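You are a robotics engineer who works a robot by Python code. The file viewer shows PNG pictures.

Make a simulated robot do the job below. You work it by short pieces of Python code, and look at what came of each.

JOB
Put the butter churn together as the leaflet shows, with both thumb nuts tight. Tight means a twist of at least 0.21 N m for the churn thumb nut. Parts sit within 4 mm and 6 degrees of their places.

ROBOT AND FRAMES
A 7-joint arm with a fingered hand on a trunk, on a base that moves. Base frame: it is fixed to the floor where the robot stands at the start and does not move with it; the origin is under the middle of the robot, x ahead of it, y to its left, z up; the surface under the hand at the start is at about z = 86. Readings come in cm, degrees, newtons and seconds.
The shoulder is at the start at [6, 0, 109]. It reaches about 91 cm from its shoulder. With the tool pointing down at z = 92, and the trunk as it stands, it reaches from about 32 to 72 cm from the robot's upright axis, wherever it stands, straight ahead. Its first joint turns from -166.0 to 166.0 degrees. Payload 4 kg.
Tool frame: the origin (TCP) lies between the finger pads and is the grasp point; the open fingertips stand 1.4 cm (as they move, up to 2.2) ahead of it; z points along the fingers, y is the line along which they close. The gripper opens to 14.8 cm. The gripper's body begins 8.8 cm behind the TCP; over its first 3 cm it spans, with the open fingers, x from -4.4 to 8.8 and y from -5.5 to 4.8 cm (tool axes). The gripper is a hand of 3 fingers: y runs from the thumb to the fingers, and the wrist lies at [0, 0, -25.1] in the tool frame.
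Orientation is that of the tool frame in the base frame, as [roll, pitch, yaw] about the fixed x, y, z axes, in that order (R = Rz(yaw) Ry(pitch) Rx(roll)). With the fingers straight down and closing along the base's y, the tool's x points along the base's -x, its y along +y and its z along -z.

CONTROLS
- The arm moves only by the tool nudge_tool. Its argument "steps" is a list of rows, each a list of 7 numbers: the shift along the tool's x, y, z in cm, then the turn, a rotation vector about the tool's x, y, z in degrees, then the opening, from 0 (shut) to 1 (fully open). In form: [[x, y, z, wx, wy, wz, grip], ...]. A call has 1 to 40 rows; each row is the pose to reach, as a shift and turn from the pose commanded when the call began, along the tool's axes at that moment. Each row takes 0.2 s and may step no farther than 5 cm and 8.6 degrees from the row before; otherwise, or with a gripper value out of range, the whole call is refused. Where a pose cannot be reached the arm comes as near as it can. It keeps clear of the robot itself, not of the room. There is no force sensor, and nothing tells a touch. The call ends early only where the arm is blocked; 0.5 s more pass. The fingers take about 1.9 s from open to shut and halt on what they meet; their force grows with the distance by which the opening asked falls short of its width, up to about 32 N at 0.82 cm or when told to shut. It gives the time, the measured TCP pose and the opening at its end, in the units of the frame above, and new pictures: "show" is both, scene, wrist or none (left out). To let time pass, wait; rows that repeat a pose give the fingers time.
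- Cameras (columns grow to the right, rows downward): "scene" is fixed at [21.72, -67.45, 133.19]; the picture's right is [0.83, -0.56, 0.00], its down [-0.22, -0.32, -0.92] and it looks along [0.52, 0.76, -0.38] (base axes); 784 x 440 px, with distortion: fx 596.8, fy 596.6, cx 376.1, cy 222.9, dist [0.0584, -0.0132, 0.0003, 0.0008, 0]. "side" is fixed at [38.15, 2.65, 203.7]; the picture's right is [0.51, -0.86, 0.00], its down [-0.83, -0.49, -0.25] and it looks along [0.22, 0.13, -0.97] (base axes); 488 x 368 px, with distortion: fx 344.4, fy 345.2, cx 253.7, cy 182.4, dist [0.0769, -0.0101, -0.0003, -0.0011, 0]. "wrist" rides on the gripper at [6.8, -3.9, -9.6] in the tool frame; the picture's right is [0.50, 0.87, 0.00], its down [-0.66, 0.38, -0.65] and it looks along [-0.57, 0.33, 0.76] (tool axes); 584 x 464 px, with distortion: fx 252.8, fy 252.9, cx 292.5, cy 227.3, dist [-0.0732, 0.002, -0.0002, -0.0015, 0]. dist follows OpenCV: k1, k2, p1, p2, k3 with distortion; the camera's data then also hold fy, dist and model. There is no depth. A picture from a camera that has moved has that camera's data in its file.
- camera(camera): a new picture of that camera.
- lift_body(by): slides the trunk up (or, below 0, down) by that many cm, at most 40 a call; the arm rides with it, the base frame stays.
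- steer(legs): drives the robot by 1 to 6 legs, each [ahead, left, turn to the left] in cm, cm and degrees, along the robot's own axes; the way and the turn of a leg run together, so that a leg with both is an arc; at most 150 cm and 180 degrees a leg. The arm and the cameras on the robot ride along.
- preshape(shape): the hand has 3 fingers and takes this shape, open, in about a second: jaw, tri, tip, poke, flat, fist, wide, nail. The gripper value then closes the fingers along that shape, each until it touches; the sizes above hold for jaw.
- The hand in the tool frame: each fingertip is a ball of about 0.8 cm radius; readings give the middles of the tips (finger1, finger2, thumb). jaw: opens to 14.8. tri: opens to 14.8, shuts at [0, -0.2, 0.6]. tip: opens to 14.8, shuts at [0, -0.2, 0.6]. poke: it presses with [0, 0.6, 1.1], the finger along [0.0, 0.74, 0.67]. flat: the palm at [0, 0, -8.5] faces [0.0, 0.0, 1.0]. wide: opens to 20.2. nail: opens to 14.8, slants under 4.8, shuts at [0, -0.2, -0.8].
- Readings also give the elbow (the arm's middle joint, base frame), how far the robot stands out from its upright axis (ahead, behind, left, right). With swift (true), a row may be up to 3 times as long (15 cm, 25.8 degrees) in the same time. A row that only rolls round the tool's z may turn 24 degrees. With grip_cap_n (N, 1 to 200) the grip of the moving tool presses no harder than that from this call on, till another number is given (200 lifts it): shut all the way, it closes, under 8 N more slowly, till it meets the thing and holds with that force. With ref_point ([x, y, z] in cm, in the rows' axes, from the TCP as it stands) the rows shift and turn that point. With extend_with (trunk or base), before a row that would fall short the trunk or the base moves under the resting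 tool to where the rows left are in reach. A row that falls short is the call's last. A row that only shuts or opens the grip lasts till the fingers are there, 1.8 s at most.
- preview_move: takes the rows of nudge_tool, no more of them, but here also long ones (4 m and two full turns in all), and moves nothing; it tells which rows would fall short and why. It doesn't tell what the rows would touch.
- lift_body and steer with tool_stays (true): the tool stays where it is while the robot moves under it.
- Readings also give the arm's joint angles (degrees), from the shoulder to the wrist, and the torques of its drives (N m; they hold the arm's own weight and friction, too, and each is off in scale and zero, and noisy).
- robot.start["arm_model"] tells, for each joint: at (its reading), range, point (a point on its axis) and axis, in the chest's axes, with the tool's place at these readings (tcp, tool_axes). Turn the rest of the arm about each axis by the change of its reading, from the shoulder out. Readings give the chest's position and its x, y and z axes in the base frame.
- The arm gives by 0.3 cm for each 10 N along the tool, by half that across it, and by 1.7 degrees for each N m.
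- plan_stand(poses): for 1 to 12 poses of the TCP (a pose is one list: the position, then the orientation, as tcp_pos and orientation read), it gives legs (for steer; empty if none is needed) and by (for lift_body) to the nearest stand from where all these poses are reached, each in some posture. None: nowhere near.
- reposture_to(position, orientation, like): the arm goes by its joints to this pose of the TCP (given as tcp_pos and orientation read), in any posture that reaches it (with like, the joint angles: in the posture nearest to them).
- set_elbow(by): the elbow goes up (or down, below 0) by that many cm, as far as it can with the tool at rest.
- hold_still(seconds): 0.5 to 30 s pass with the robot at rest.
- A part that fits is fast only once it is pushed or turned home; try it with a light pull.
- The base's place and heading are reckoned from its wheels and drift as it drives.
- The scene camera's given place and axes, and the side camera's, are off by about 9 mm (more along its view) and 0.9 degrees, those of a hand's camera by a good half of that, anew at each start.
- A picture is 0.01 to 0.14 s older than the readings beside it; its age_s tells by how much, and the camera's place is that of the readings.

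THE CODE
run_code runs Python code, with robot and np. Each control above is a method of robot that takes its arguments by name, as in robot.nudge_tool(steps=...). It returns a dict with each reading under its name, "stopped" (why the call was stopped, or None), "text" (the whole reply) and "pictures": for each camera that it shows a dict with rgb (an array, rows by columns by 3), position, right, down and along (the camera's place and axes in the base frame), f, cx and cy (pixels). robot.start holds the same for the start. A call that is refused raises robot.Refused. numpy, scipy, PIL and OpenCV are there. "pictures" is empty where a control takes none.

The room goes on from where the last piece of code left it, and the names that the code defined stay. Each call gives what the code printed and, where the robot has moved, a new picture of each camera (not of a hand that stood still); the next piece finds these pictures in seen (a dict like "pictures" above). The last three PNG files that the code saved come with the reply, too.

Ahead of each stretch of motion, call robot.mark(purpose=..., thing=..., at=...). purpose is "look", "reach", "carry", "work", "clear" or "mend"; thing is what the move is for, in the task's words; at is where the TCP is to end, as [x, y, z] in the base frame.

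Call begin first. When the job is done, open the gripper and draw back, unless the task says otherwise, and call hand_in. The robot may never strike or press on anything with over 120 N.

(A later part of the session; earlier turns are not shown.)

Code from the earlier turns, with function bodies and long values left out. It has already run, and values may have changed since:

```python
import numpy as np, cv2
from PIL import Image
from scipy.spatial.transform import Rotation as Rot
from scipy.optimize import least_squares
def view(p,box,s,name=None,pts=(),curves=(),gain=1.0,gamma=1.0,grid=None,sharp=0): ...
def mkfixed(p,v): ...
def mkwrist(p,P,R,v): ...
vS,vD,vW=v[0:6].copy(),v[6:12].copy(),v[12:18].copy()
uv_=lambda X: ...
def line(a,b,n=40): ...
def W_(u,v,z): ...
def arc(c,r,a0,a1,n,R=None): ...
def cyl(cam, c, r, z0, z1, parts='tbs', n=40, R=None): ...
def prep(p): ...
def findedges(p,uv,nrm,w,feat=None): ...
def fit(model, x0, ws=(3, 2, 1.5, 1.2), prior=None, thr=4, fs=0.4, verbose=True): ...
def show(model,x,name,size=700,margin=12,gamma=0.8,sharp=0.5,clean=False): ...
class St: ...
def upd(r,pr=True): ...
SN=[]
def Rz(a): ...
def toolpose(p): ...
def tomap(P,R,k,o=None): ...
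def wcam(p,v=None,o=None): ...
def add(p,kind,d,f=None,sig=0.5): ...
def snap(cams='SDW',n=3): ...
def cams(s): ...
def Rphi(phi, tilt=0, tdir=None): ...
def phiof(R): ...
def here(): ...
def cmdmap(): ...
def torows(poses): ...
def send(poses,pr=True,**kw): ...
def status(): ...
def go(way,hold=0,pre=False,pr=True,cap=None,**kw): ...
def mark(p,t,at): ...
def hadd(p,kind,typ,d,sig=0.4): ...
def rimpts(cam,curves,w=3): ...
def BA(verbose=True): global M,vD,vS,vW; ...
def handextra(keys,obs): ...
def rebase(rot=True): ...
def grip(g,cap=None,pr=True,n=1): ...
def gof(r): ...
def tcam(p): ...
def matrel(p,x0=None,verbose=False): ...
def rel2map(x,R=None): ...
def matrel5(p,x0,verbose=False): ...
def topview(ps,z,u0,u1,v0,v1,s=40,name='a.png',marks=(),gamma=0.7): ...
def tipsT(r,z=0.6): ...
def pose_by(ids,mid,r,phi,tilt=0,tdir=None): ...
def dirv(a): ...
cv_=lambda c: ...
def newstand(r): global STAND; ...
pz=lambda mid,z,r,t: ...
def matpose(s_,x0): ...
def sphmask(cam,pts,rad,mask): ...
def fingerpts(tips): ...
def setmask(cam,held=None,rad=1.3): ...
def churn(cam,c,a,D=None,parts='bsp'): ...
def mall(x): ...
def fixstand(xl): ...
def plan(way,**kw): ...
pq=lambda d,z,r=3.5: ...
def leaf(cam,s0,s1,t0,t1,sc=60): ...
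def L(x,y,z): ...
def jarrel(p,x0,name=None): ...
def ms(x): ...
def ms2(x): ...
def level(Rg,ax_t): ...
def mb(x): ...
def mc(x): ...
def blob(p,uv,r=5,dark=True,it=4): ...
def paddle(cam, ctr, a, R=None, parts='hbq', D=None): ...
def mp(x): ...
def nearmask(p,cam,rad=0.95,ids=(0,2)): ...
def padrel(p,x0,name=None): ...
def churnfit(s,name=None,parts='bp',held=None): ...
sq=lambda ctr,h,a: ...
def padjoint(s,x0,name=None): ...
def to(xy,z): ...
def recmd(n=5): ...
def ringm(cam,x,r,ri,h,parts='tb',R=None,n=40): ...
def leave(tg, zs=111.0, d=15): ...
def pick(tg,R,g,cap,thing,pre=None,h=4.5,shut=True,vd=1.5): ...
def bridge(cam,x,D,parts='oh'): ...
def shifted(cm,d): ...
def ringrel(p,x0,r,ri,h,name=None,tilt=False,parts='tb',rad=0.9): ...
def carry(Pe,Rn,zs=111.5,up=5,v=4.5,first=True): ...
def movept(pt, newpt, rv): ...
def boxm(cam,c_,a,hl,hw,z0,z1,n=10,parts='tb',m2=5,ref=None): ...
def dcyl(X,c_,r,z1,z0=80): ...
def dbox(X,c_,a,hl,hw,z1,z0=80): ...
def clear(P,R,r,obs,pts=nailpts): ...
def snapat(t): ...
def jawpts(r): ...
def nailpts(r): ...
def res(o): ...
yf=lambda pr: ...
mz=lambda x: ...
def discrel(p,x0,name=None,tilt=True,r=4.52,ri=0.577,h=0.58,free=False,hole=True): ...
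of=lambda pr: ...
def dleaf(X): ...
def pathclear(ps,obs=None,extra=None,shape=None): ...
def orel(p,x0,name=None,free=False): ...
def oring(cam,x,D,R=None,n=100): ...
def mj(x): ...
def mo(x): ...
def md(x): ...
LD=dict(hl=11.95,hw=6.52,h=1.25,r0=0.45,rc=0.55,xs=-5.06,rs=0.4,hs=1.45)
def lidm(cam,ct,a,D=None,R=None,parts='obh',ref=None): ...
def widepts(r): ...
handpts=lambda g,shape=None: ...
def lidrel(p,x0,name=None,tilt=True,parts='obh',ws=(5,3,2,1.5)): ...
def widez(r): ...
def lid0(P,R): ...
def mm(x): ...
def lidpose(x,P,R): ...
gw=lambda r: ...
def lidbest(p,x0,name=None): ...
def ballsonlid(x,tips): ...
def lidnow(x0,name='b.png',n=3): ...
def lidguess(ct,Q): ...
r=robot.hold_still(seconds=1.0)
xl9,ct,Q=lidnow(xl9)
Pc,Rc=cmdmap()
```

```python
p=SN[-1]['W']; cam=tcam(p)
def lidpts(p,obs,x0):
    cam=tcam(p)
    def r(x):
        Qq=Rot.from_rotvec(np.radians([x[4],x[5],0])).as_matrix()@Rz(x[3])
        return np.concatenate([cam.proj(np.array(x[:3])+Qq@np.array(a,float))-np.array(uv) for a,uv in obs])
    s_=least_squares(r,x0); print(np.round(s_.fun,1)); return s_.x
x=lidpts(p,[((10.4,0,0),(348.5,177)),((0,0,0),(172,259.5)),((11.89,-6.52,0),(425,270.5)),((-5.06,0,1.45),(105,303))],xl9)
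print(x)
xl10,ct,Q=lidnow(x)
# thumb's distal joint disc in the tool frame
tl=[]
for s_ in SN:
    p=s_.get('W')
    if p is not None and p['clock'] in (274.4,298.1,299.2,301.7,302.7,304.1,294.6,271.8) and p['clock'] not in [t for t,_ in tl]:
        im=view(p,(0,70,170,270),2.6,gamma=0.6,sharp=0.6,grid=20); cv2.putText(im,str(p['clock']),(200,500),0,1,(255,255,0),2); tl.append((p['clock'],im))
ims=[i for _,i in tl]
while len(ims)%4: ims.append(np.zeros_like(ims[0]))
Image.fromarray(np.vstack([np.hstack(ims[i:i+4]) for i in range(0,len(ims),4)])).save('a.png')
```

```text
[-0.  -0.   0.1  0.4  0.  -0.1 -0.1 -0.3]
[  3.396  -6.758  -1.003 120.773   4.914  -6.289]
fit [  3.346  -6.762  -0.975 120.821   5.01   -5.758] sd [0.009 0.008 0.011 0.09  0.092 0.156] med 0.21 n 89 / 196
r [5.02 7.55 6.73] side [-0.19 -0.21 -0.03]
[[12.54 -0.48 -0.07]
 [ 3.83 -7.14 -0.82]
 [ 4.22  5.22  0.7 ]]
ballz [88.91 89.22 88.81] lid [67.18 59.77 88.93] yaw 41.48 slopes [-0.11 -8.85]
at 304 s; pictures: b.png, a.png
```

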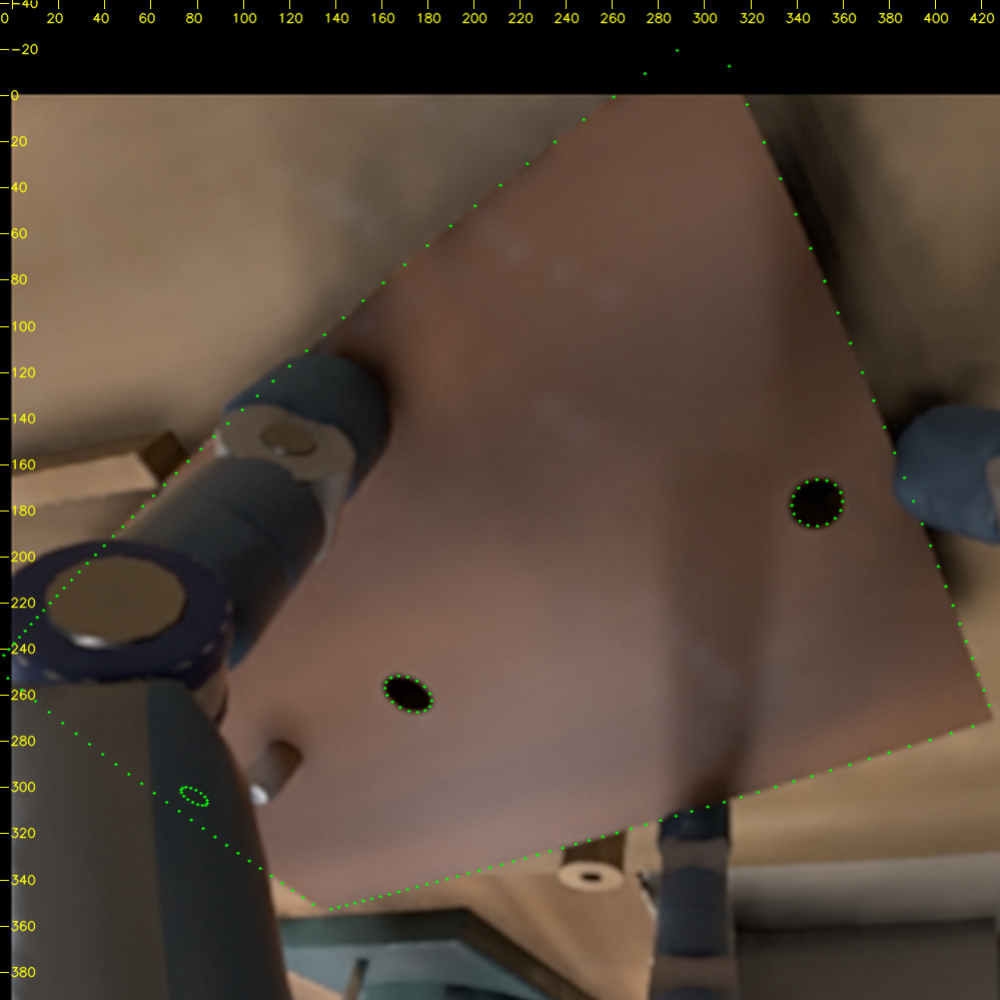

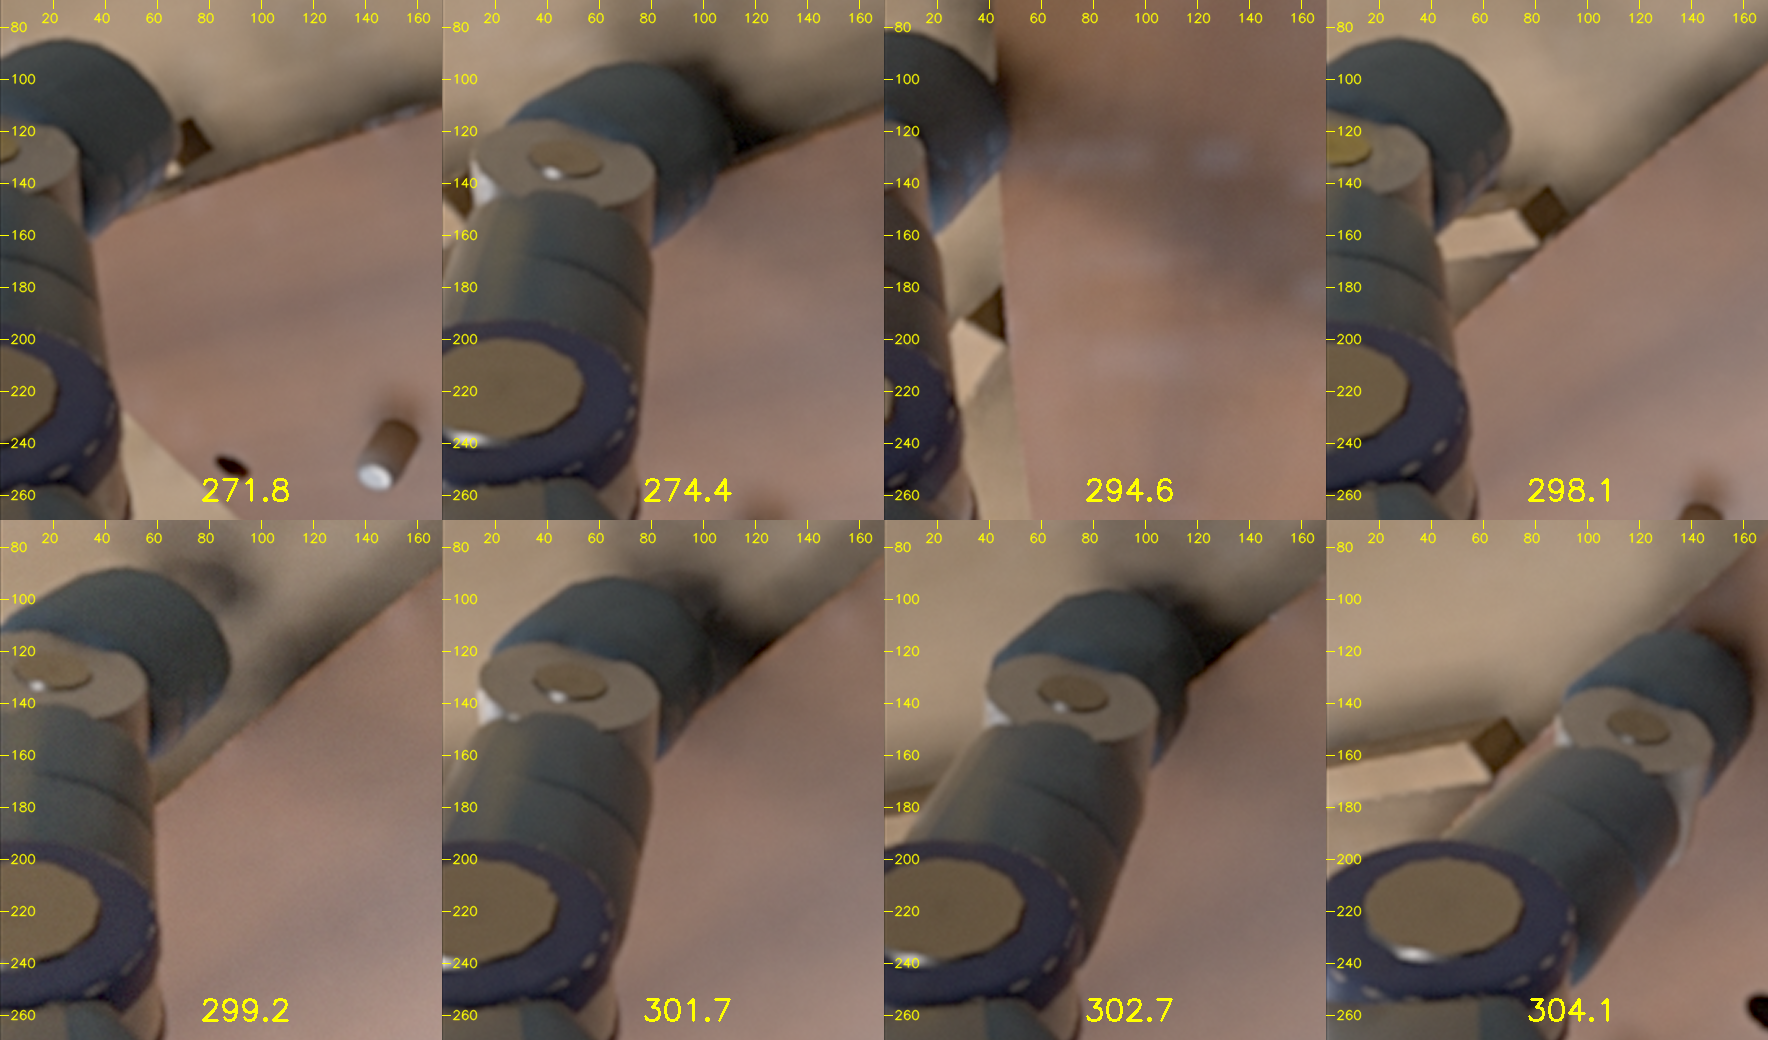

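```python
D_={274.4:((46,131),(22,218)),298.1:((3,126),(1,218)),299.2:((20,128),(9,218)),301.7:((48,132.5),(13,218)),302.7:((72,136),(20,218)),304.1:((119,149),(45,218))}
for off in (0.8,0.9,1.0):
  print('off',off)
  for t,(a,b) in D_.items():
    p=[s_['W'] for s_ in SN if 'W' in s_ and s_['W']['clock']==t][-1]
    cam=mkwrist(p,np.zeros(3),np.eye(3),vW); o=[]
    for uv,of in ((a,off),(b,off+0.2)):
        d=cam.ray(uv); X=cam.pos+d*(of-cam.pos[0])/d[0]; o.append(np.array([-X[1],X[2]]))
    tip=np.array([-p['tips'][2][1],p['tips'][2][2]]); e=tip-o[0]; e2=o[0]-o[1]
    print(t,'tip',tip,'J3',np.round(o[0],2),'J2',np.round(o[1],2),'len',np.round([np.linalg.norm(e),np.linalg.norm(e2)],2),'alpha %.0f %.0f'%(np.degrees(np.arctan2(e[0],e[1])),np.degrees(np.arctan2(e2[0],e2[1]))))
print(robot.start['text'] if 'text' in robot.start else robot.start.keys())
```

```text
off 0.8
274.4 tip [8.56 0.31] J3 [ 8.36 -1.83] J2 [ 6.75 -4.82] len [2.15 3.4 ] alpha 5 28
298.1 tip [ 9.67 -0.29] J3 [ 9.15 -2.35] J2 [ 7.02 -5.  ] len [2.12 3.39] alpha 14 39
299.2 tip [ 9.25 -0.11] J3 [ 8.84 -2.15] J2 [ 6.92 -4.93] len [2.08 3.38] alpha 11 35
301.7 tip [8.77 0.34] J3 [ 8.29 -1.85] J2 [ 6.87 -4.9 ] len [2.24 3.36] alpha 12 25
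302.7 tip [8.28 0.47] J3 [ 7.81 -1.56] J2 [ 6.77 -4.84] len [2.09 3.44] alpha 13 18
304.1 tip [6.73 0.86] J3 [ 6.65 -1.21] J2 [ 6.43 -4.63] len [2.08 3.42] alpha 2 4
off 0.9
274.4 tip [8.56 0.31] J3 [ 8.27 -1.95] J2 [ 6.68 -4.89] len [2.28 3.34] alpha 7 28
298.1 tip [ 9.67 -0.29] J3 [ 9.04 -2.46] J2 [ 6.95 -5.06] len [2.26 3.33] alpha 16 39
299.2 tip [ 9.25 -0.11] J3 [ 8.74 -2.27] J2 [ 6.85 -5.  ] len [2.22 3.32] alpha 13 35
301.7 tip [8.77 0.34] J3 [ 8.2  -1.98] J2 [ 6.8  -4.97] len [2.39 3.3 ] alpha 14 25
302.7 tip [8.28 0.47] J3 [ 7.73 -1.69] J2 [ 6.71 -4.91] len [2.23 3.37] alpha 14 18
304.1 tip [6.73 0.86] J3 [ 6.59 -1.35] J2 [ 6.38 -4.7 ] len [2.22 3.36] alpha 4 4
off 1.0
274.4 tip [8.56 0.31] J3 [ 8.18 -2.08] J2 [ 6.62 -4.96] len [2.42 3.28] alpha 9 28
298.1 tip [ 9.67 -0.29] J3 [ 8.94 -2.58] J2 [ 6.89 -5.13] len [2.4  3.27] alpha 18 39
299.2 tip [ 9.25 -0.11] J3 [ 8.64 -2.39] J2 [ 6.79 -5.06] len [2.36 3.26] alpha 15 35
301.7 tip [8.77 0.34] J3 [ 8.11 -2.1 ] J2 [ 6.74 -5.03] len [2.53 3.24] alpha 15 25
302.7 tip [8.28 0.47] J3 [ 7.65 -1.82] J2 [ 6.65 -4.98] len [2.38 3.31] alpha 15 18
304.1 tip [6.73 0.86] J3 [ 6.53 -1.49] J2 [ 6.32 -4.77] len [2.35 3.29] alpha 5 4
clock: 0.0
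tcp_pos: [46.16, 7.63, 119.04]
orientation: [179.9, 0.1, 179.9]
width: 14.79
shape: jaw
fingertips: [[7.14, 4.07, 0.64], [-7.07, 4.13, 0.64], [-0.02, -8.27, 0.59]]
joint angles: [16.6, 9.4, 32.0, 84.2, -4.9, 87.8, -74.8]
joint torques: [-0.28, -8.86, 0.77, -6.85, -0.02, -0.02, 0.0]
elbow: [14.59, -0.73, 141.69]
trunk travel left (down, up): [-52.5, 6.5]
robot x, y, heading: [0.09, -0.32, -0.2]
stands out: [54.4, 28.5, 33.5, 26.1]
chest position: [-0.04, 0.05, 108.9]
chest axes: [[1.0, 0.0, 0.0], [0.0, 1.0, -0.0001], [0.0, 0.0001, 1.0]]
at 304 s; pictures: none, as the robot has not moved
```

```python
Pc,Rc=cmdmap()
ctl=np.array([67.2,59.8,88.6]); ya=41.5
Ql=Rot.from_rotvec(np.radians(-3.3*dirv(ya)+1.5*dirv(ya+90))).as_matrix()@Rz(ya)
def stubgrasp(ct,Q,beta=9.6,hb=0.82,dx=-0.1):
    R=Q@Rot.from_rotvec(np.radians([0,-beta,0])).as_matrix()@Rphi(-60)
    C0=ct+Q@np.array([LD['xs']+dx,0,hb]); return C0-R@np.array([0,0,0.6]),R
Pg,Rg=stubgrasp(ctl,Ql); print(Pg,phiof(Rg),np.round((Pg+tipsT(8.2)@Rg.T-ctl)@Ql,2))
Ph=Pg+[0,0,2.6]-np.array([0.2,0.1,0.1])
mark('mend','wooden lid',Ph)
send([(Pc,Rc,0.60),(Pc,Rc,0.68),(Pc,Rc,0.76),(Pc+[0,0,0.2],Rc,0.83)],pr=False)
go([dict(P=Pc+[-0.6,-0.5,2.9],g=0.83,b=1.2),dict(P=Ph,R=Rg,g=0.76)],v=3.0,acc=0.9)
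snap('W',1); xl11,ct,Q=lidnow(lidguess(ctl,Ql),n=5)
```

```text
[63.233 56.404 90.146] -18.547541387059898 [[ -1.12   7.1    1.5 ]
 [ -1.12  -7.1    1.5 ]
 [-13.25   0.    -0.55]]
t 309.2 map [62.98 56.33 92.85] phi -18.3 meas-cmd [-0.06  0.03  0.2 ] [-0.02 -0.28  0.28] w 15.45 g 0.760 
  q [-7.9, 33.3, 8.5, 108.5, -13.1, 30.3, 0.0] tq [0.09, -13.56, 0.87, -5.43, 0.06, -0.1, -0.06] chest z 114.39 
  tips [[7.4, 4.19, 0.36], [-7.32, 4.27, 0.39], [0.07, -8.48, 0.32]]
fit [ 2.22   4.057 -4.805 60.524 -8.241  5.048] sd [0.006 0.007 0.009 0.049 0.054 0.105] med 0.17 n 153 / 196
r [8.5  8.47 8.48] side [-0.07 -0.04  0.07]
[[ -1.1    7.32   4.28]
 [ -1.16  -7.4    4.33]
 [-13.67   0.1    2.22]]
ballz [92.54 93.41 91.22] lid [67.19 59.81 88.65] yaw 42.14 slopes [-1.48 -3.19]
at 309 s; pictures: scene, wrist, side, b.png
```

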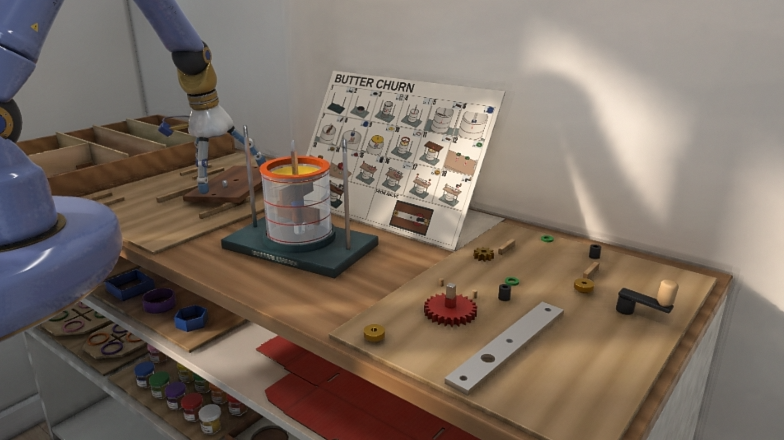

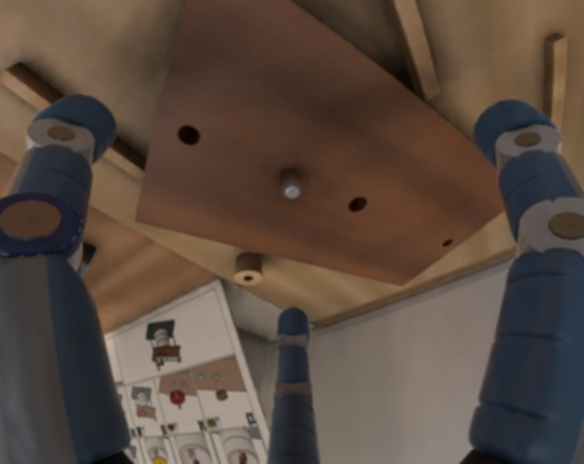

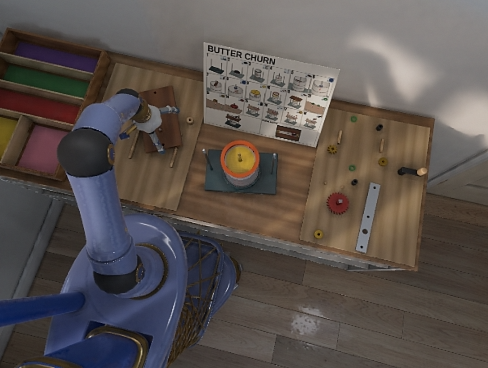

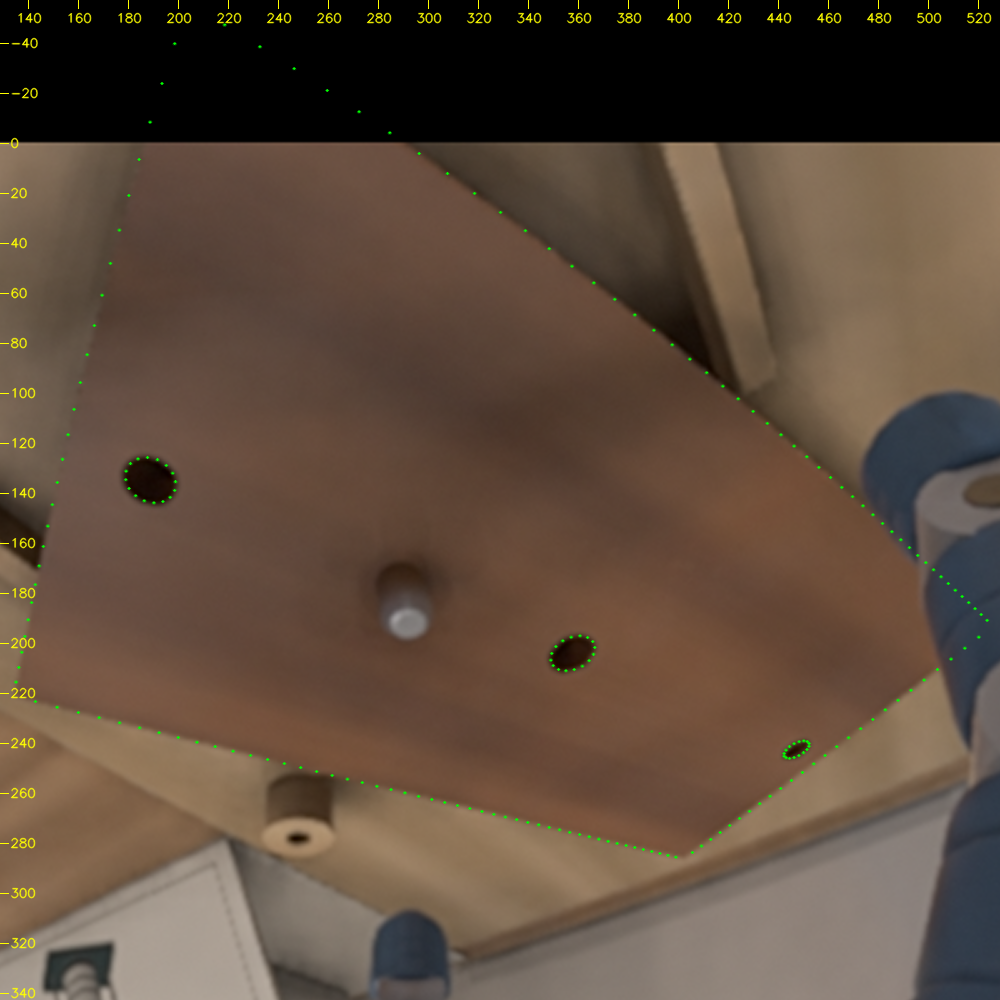

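```python
s=snap(n=8); p=s['W']; cam=tcam(p); x=xl11
Qr=Rot.from_rotvec(np.radians([x[4],x[5],0])).as_matrix()@Rz(x[3]); Lr=lambda a,b,c=0:np.array(x[:3])+Qr@np.array([a,b,c])
def mm(y):
    c=Lr(y[0],y[1]); return [(cam,k) for k in cyl(cam,c,y[2],0.0,1.0,'sb',40,Qr)+cyl(cam,c,y[3],0,y[4],'t',24,Qr)]
y=fit(mm,[-5.06,0,0.41,0.27,1.45],ws=(2,1.5,1.2),thr=2,prior=[1,0.1,0.2,0.2,0.5])
show(mm,y,'a.png',600,margin=10,clean=True,gamma=0.6)
ims=[]
for s_ in SN:
    q=s_.get('W')
    if q is not None and q['clock'] in (288.9,298.1):
        uv={288.9:(183,324),298.1:(141,277)}[q['clock']]; ims.append(view(q,(uv[0]-25,uv[1]-25,uv[0]+25,uv[1]+25),12,gamma=0.6,sharp=0.6))
Image.fromarray(np.hstack([ims[0],ims[-1]])).save('c.png')
```

```text
fit [-5.142  0.012  0.482  0.365  1.531] sd [0.019 0.021 0.02  0.007 0.037] med 0.17 n 50 / 60
at 309 s; pictures: a.png, c.png
```

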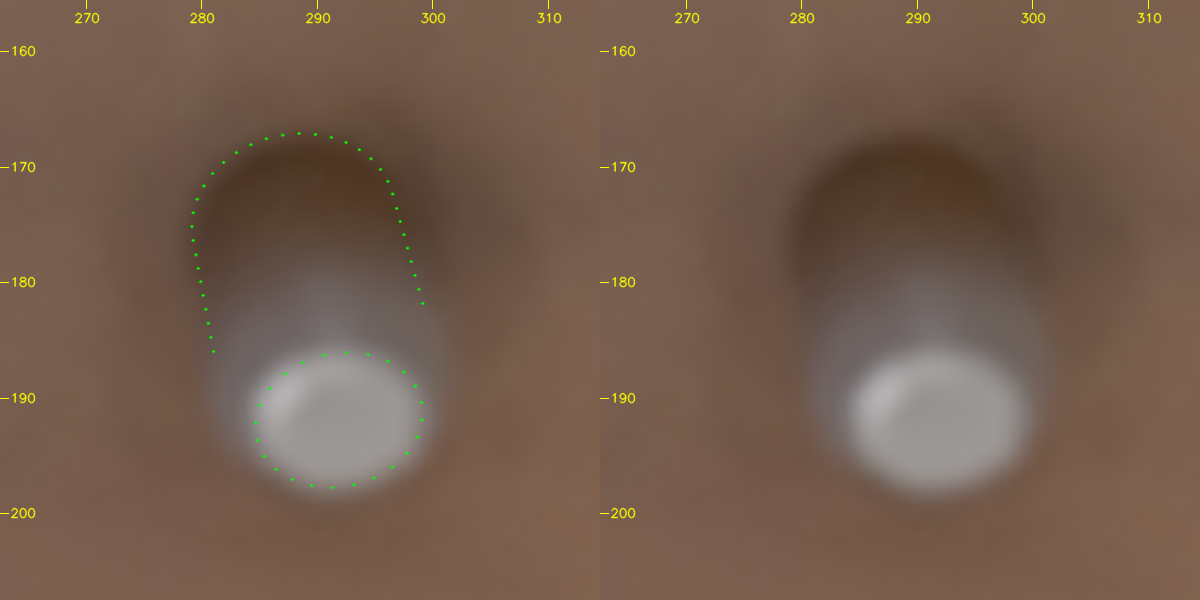

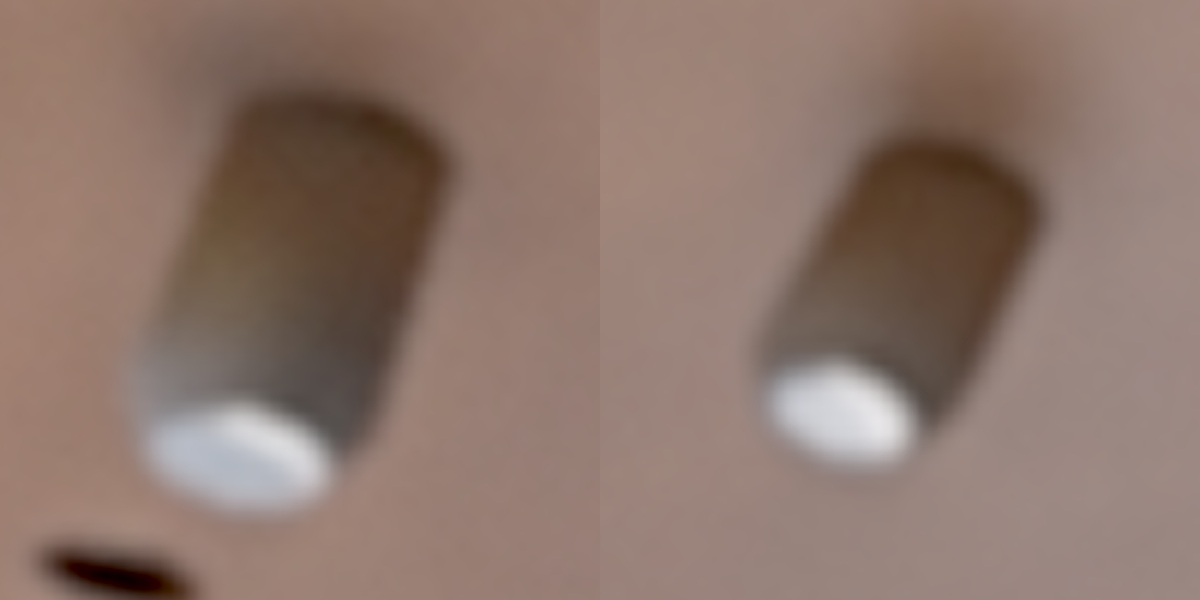

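```python
LD.update(xs=-5.14,rs=0.49,hs=1.53)
P,R=here(); Pc,Rc=cmdmap(); ct,Q=lidpose(xl11,P,R)
Pg,Rg=stubgrasp(ct,Q,beta=9.0,hb=0.77,dx=-0.1)
Rn=Rg@R.T@Rc; tg=Pg+(Pc-P); print(P,Pg,tg)
mark('reach','wooden lid',tg)
go([dict(P=tg+[0,0,1.3],R=Rn,g=0.745,b=0.5),dict(P=tg,g=0.725,v=0.8)],v=1.5,acc=0.8)
snap('W',1); xl12,ct,Q=lidnow(lidguess(ct,Q))
def c0onlid(x): 
    return ballsonlid(x,[[0,0,0.6]])
print('C0',c0onlid(xl12))
```

```text
[63.169 56.418 92.745] [63.215 56.315 90.148] [63.079 56.2   90.05 ]
t 310.5 map [63.19 56.3  90.03] phi -18.0 meas-cmd [ 0.11  0.1  -0.02] [ 0.09 -0.04  0.04] w 14.54 g 0.725 
  q [-8.0, 37.0, 8.0, 108.0, -13.6, 27.9, -0.2] tq [-0.35, -14.96, 0.7, -4.72, -0.04, -0.21, -0.03] chest z 114.4 
  tips [[7.0, 4.02, 0.53], [-6.92, 4.02, 0.56], [-0.06, -8.08, 0.66]]
fit [ 2.522  4.39  -2.084 60.129 -7.785  4.414] sd [0.006 0.005 0.007 0.048 0.045 0.092] med 0.19 n 144 / 196
r [8.07 8.   8.08] side [-0.02 -0.02 -0.06]
[[ -1.26   6.99   1.38]
 [ -1.28  -6.93   1.33]
 [-13.2   -0.04  -0.64]]
ballz [89.66 90.38 88.32] lid [67.21 59.87 88.64] yaw 42.14 slopes [-1.37 -3.17]
C0 [[-5.23 -0.    0.68]]
at 310 s; pictures: scene, wrist, side, b.png
```

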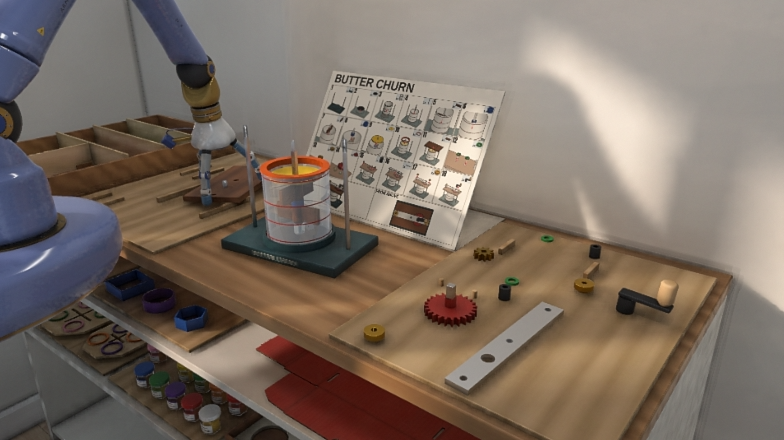

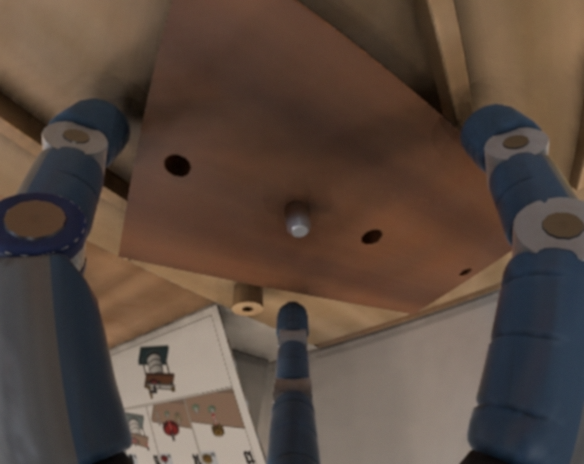

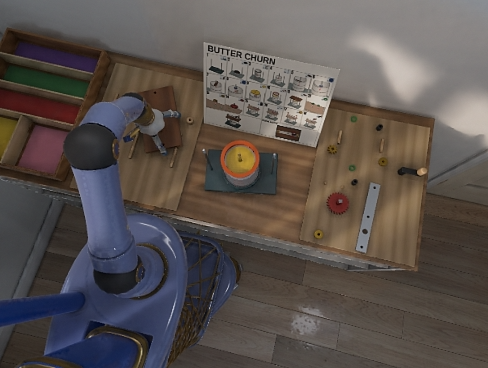

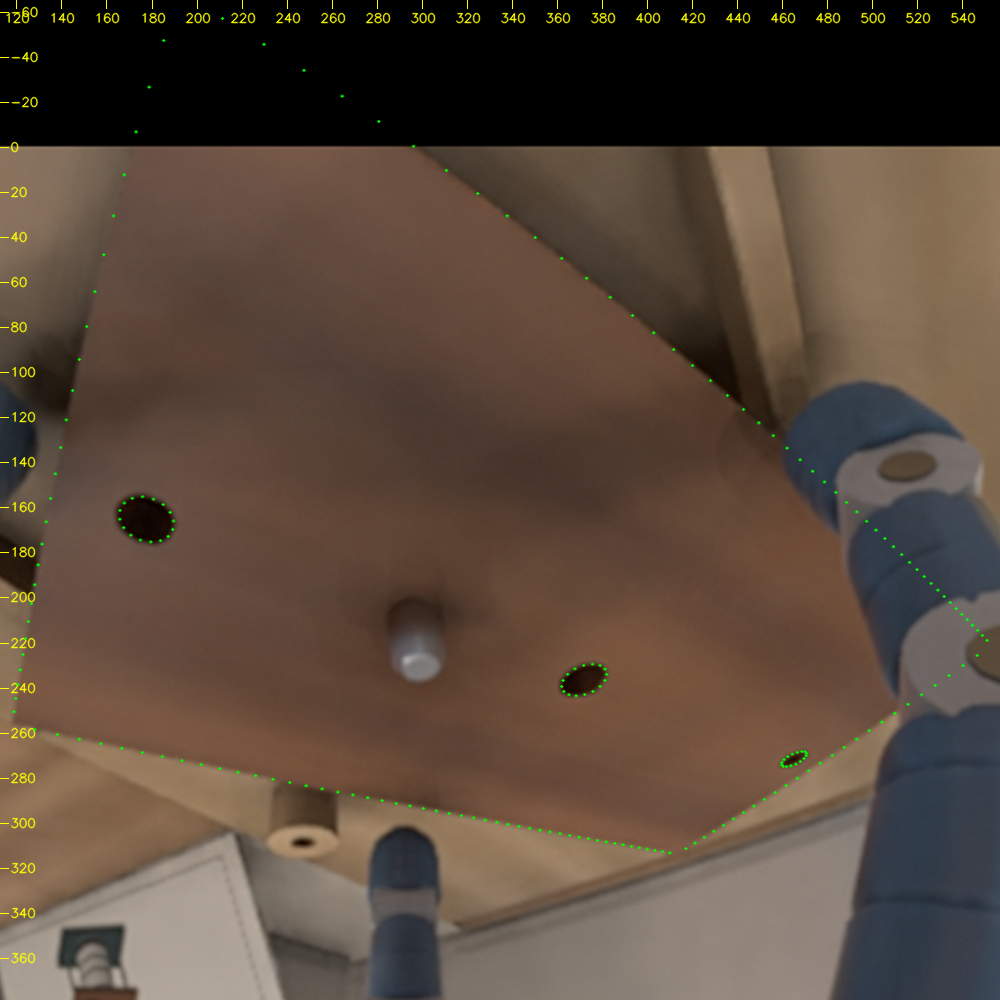

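```python
Pc,Rc=cmdmap()
send([(Pc+[0,0,0.1],Rc,0.0)],grip_cap_n=18)
r=robot.hold_still(seconds=3.0); upd(r,False); status()
xl13,ct,Q=lidnow(xl12); print('C0',c0onlid(xl13))
```

```text
t 311.2 map [63.23 56.34 90.1 ] phi -18.0 meas-cmd [ 0.15  0.14 -0.05] [ 0.09 -0.04  0.04] w 13.25 g 0.000 
  q [-8.0, 36.9, 8.0, 108.0, -13.6, 28.0, -0.2] tq [-0.38, -15.03, 0.86, -5.11, -0.02, -0.38, -0.03] chest z 114.39 
  tips [[6.15, 3.57, 0.63], [-6.34, 3.55, 0.65], [-0.02, -7.47, 0.57]]
t 314.3 map [63.24 56.35 90.1 ] phi -18.0 meas-cmd [ 0.16  0.15 -0.05] [ 0.16 -0.12  0.04] w 8.04 g 0.000 
  q [-8.0, 36.9, 8.0, 108.0, -13.6, 28.0, -0.2] tq [-0.25, -14.72, 0.78, -4.85, 0.0, -0.12, -0.02] chest z 114.4 
  tips [[2.4, 1.35, 0.61], [-2.67, 1.46, 0.59], [0.0, -7.77, 0.57]]
fit [ 2.521  4.389 -2.236 60.14  -7.865  4.349] sd [0.005 0.006 0.01  0.038 0.054 0.112] med 0.15 n 110 / 196
r [2.75 3.04 7.77] side [-0.03  0.07 -0.  ]
[[ -3.91   2.39   1.03]
 [ -3.82  -2.68   1.06]
 [-12.93   0.02  -0.36]]
ballz [89.65 89.95 88.62] lid [67.2  59.82 88.65] yaw 42.14 slopes [-1.45 -3.18]
C0 [[-5.25 -0.    0.83]]
at 315 s; pictures: scene, wrist, side, b.png
```

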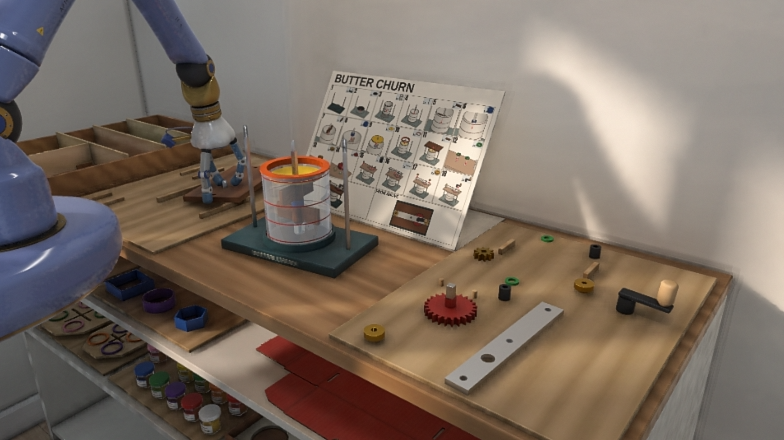

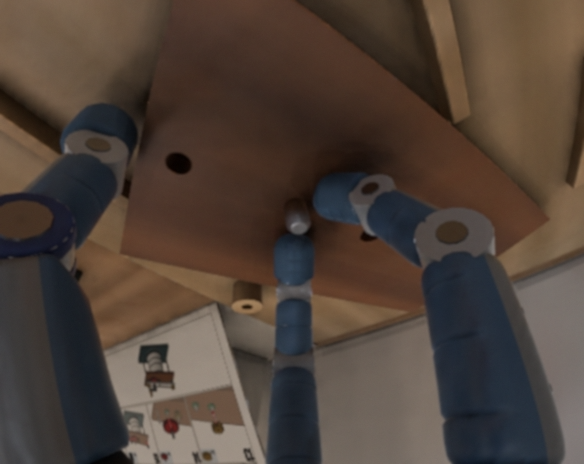

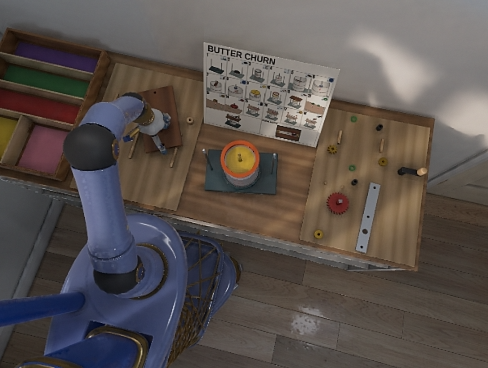

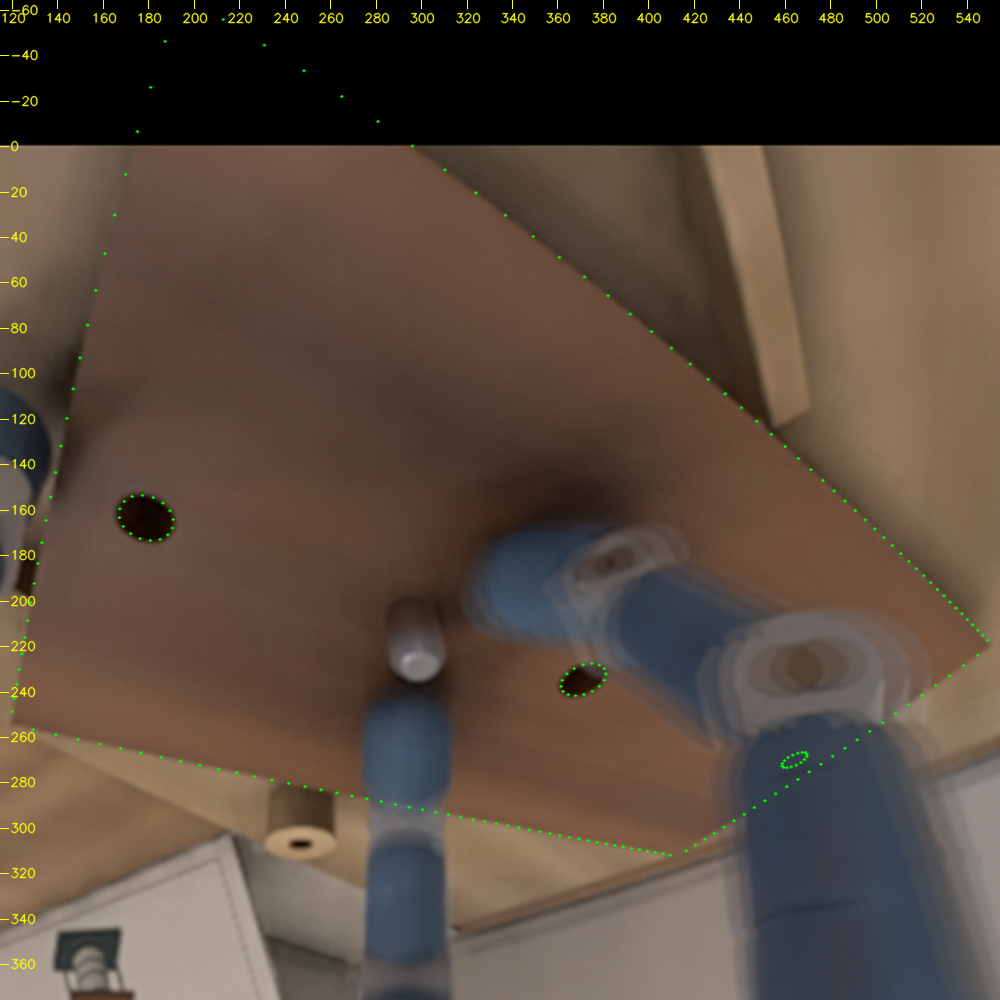

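```python
Pc,Rc=cmdmap()
send([(Pc-[0,0,0.07],Rc,0.0)],pr=False,grip_cap_n=18)
r=robot.hold_still(seconds=2.0); upd(r,False); status()
xl14,ct,Q=lidnow(xl13); print('C0',c0onlid(xl14)); B=ballsonlid(xl14,SN[-1]['W']['tips']); print('to stub axis',np.hypot(B[:2,0]-LD['xs'],B[:2,1]))
```

```text
t 318.5 map [63.22 56.27 90.24] phi -17.9 meas-cmd [0.14 0.07 0.16] [ 0.3  -0.12  0.15] w 5.44 g 0.000 
  q [-7.7, 36.6, 8.3, 108.3, -13.4, 27.8, -0.5] tq [-0.12, -13.83, 0.6, -5.08, -0.08, -0.56, 0.0] chest z 114.4 
  tips [[0.88, 0.68, 0.58], [-0.94, 0.77, 0.61], [-0.02, -7.1, 0.59]]
fit [ 2.644  4.52  -2.332 60.143 -8.096  3.731] sd [0.006 0.007 0.008 0.042 0.045 0.172] med 0.17 n 94 / 196
r [1.1 1.2 7.1] side [ 0.15 -0.2  -0.02]
[[ -4.77   0.9    1.04]
 [ -4.68  -0.92   1.  ]
 [-12.46   0.03  -0.18]]
ballz [89.66 89.74 88.68] lid [67.26 59.89 88.57] yaw 42.24 slopes [-1.33 -3.76]
C0 [[-5.44  0.02  0.9 ]]
to stub axis [0.973 1.029]
at 319 s; pictures: scene, wrist, side, b.png
```

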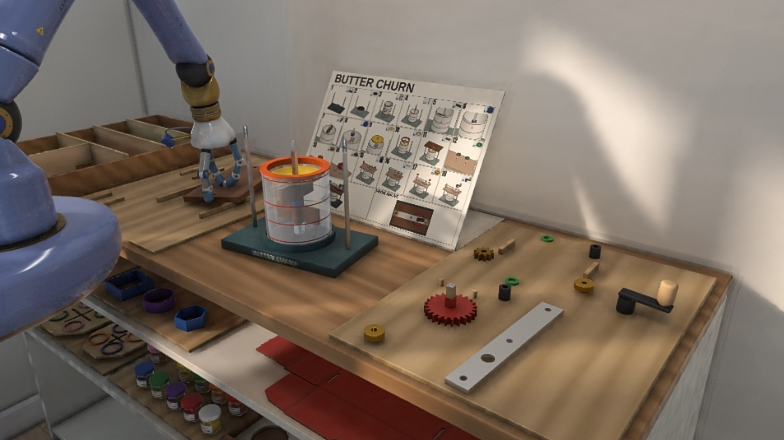

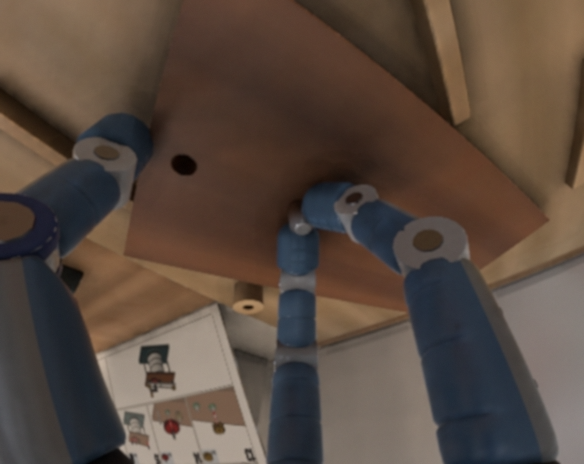

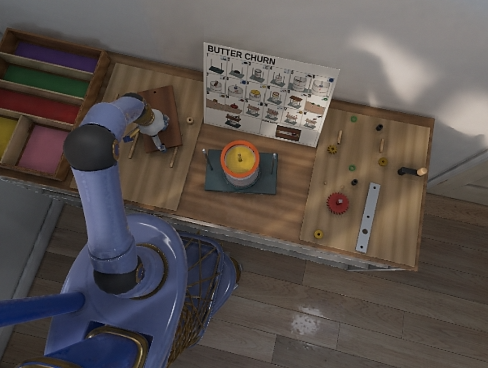

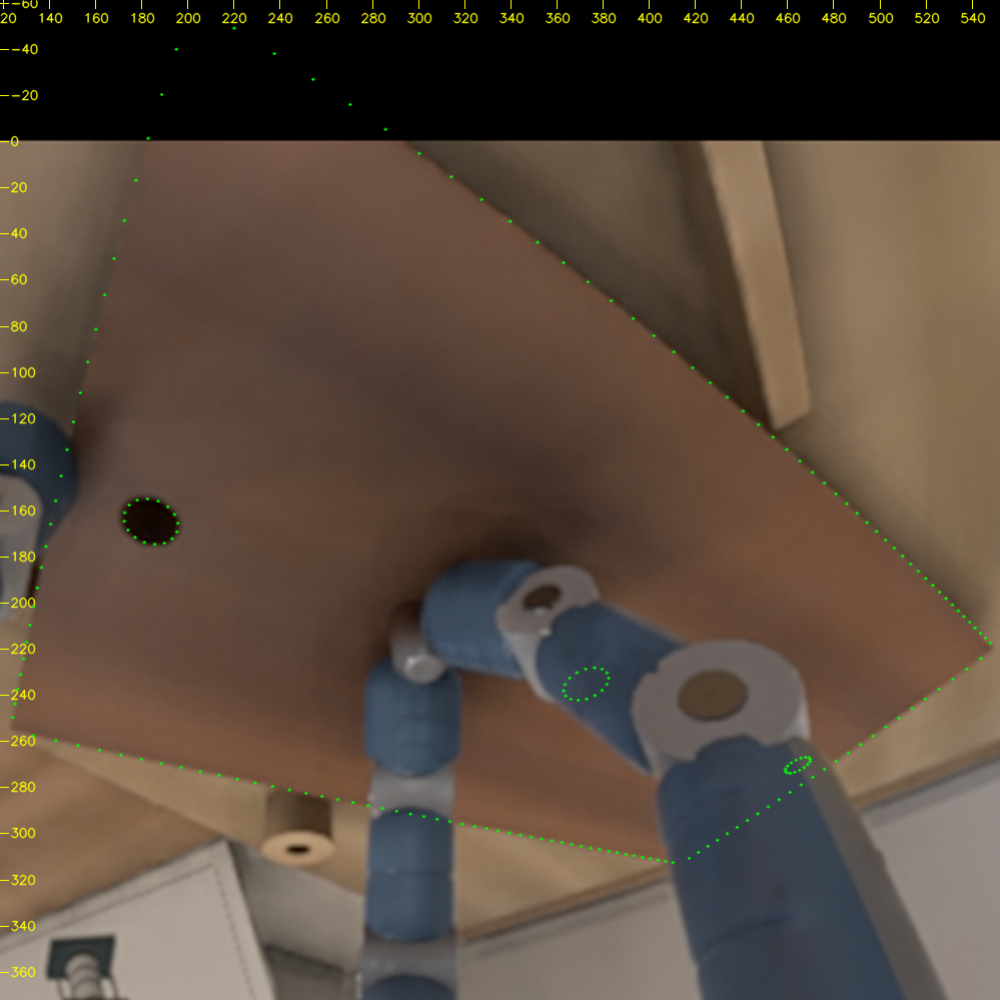

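```python
Pc,Rc=cmdmap()
mark('mend','wooden lid',Pc)
send([(Pc,Rc,0.33)],grip_cap_n=18)
xl15,ct,Q=lidnow(xl14); print('C0',c0onlid(xl15))
```

```text
t 320.0 map [63.23 56.35 90.12] phi -18.0 meas-cmd [0.15 0.15 0.04] [ 0.15 -0.26  0.05] w 6.47 g 0.330 
  q [-7.9, 36.9, 8.0, 108.1, -13.6, 27.8, -0.2] tq [-0.27, -14.72, 0.97, -5.3, -0.01, -0.42, -0.04] chest z 114.39 
  tips [[1.84, 1.02, 0.26], [-1.85, 1.12, 0.37], [-0.01, -5.31, 0.55]]
fit [  5.785  10.762  -4.135  61.336 -12.52   -3.659] sd [0.032 0.062 0.046 0.058 0.239 0.68 ] med 0.17 n 73 / 196
r [2.1  2.16 5.31] side [-0.04 -0.04 -0.01]
[[-11.65   1.23   2.27]
 [-11.57  -2.39   1.58]
 [-17.87  -0.32   0.7 ]]
ballz [89.94 90.04 88.92] lid [72.42 64.9  87.65] yaw 42.75 slopes [ -1.65 -12.28]
C0 [[-12.62  -0.49   1.48]]
at 321 s; pictures: scene, wrist, side, b.png
```

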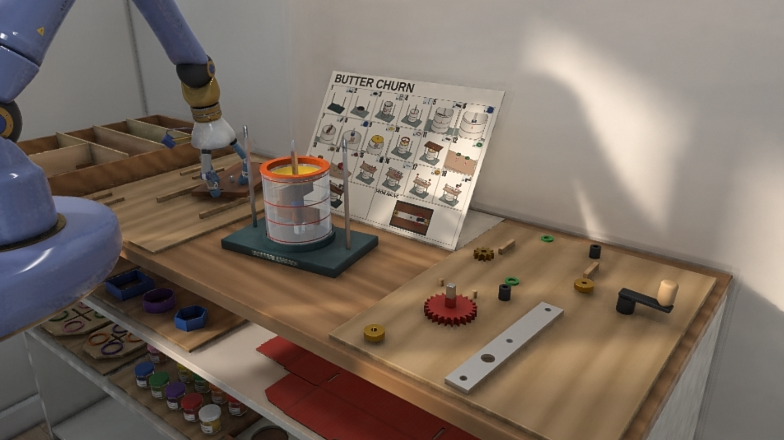

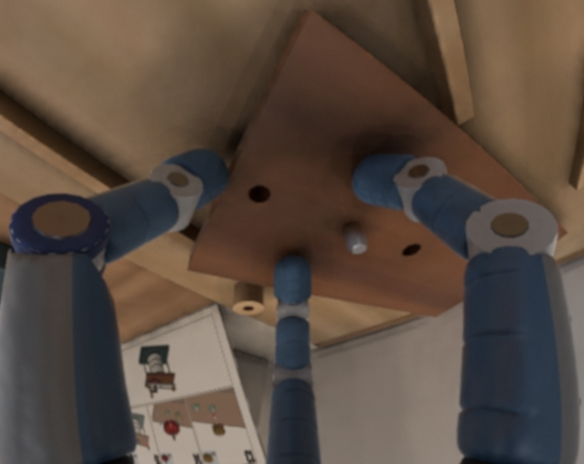

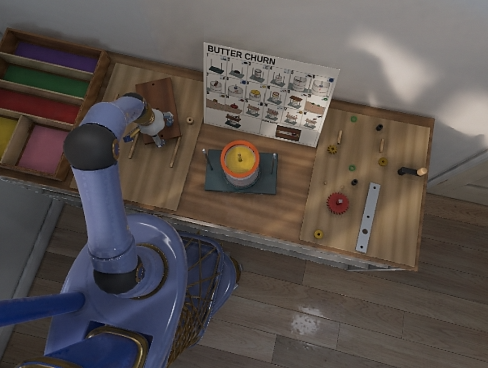

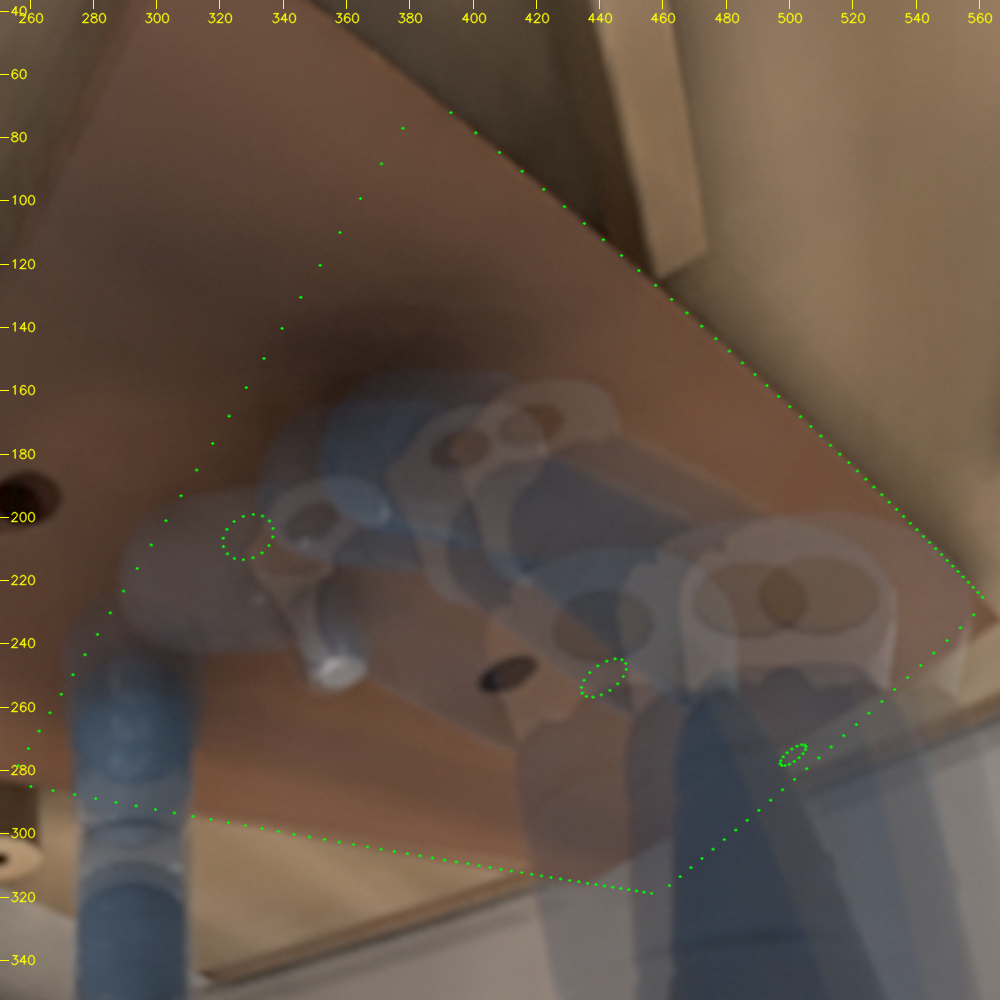

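```python
r=robot.hold_still(seconds=0.5); upd(r,False); status()
s=snap(n=4); p=s['W']
x=lidpts(p,[((-10.4,0,0),(259,194)),((0,0,0),(411.5,250)),((-11.89,6.52,0),(310,10)),((-11.89,-6.52,0),(189,269)),((11.89,-6.52,0),(438,316))],xl14)
xl15,ct,Q=lidnow(x); print('C0',c0onlid(xl15)); print(uv_(ct))
C=cams(s); view(s['S'],(170,130,290,230),8,'a.png',gamma=0.7,sharp=0.8,grid=20);
```

```text
t 321.1 map [63.24 56.37 90.14] phi -18.0 meas-cmd [0.16 0.17 0.06] [ 0.15 -0.26  0.05] w 6.61 g 0.330 
  q [-7.9, 36.9, 8.0, 108.1, -13.6, 27.9, -0.2] tq [-0.39, -14.43, 0.8, -5.15, -0.03, -0.22, -0.02] chest z 114.39 
  tips [[3.63, 2.15, 0.63], [-3.49, 1.96, 0.56], [-0.03, -4.14, 0.59]]
[ 0.7  0.1  0.9 -0.4 -0.3  0.2 -0.8 -0.2 -0.5  0.2]
fit [ 4.123  7.414 -2.601 60.585 -7.456  4.549] sd [0.007 0.01  0.021 0.062 0.13  0.156] med 0.17 n 92 / 196
r [4.22 4.   4.14] side [ 0.05  0.05 -0.03]
[[ -6.52   3.57   0.97]
 [ -6.79  -3.55   1.04]
 [-12.78  -0.03   0.07]]
ballz [89.62 90.04 89.02] lid [69.66 62.14 88.68] yaw 42.79 slopes [-1.21 -2.79]
C0 [[-8.69 -0.04  0.69]]
(84.7, 39.2)
at 321 s; pictures: scene, wrist, side, b.png, a.png
```

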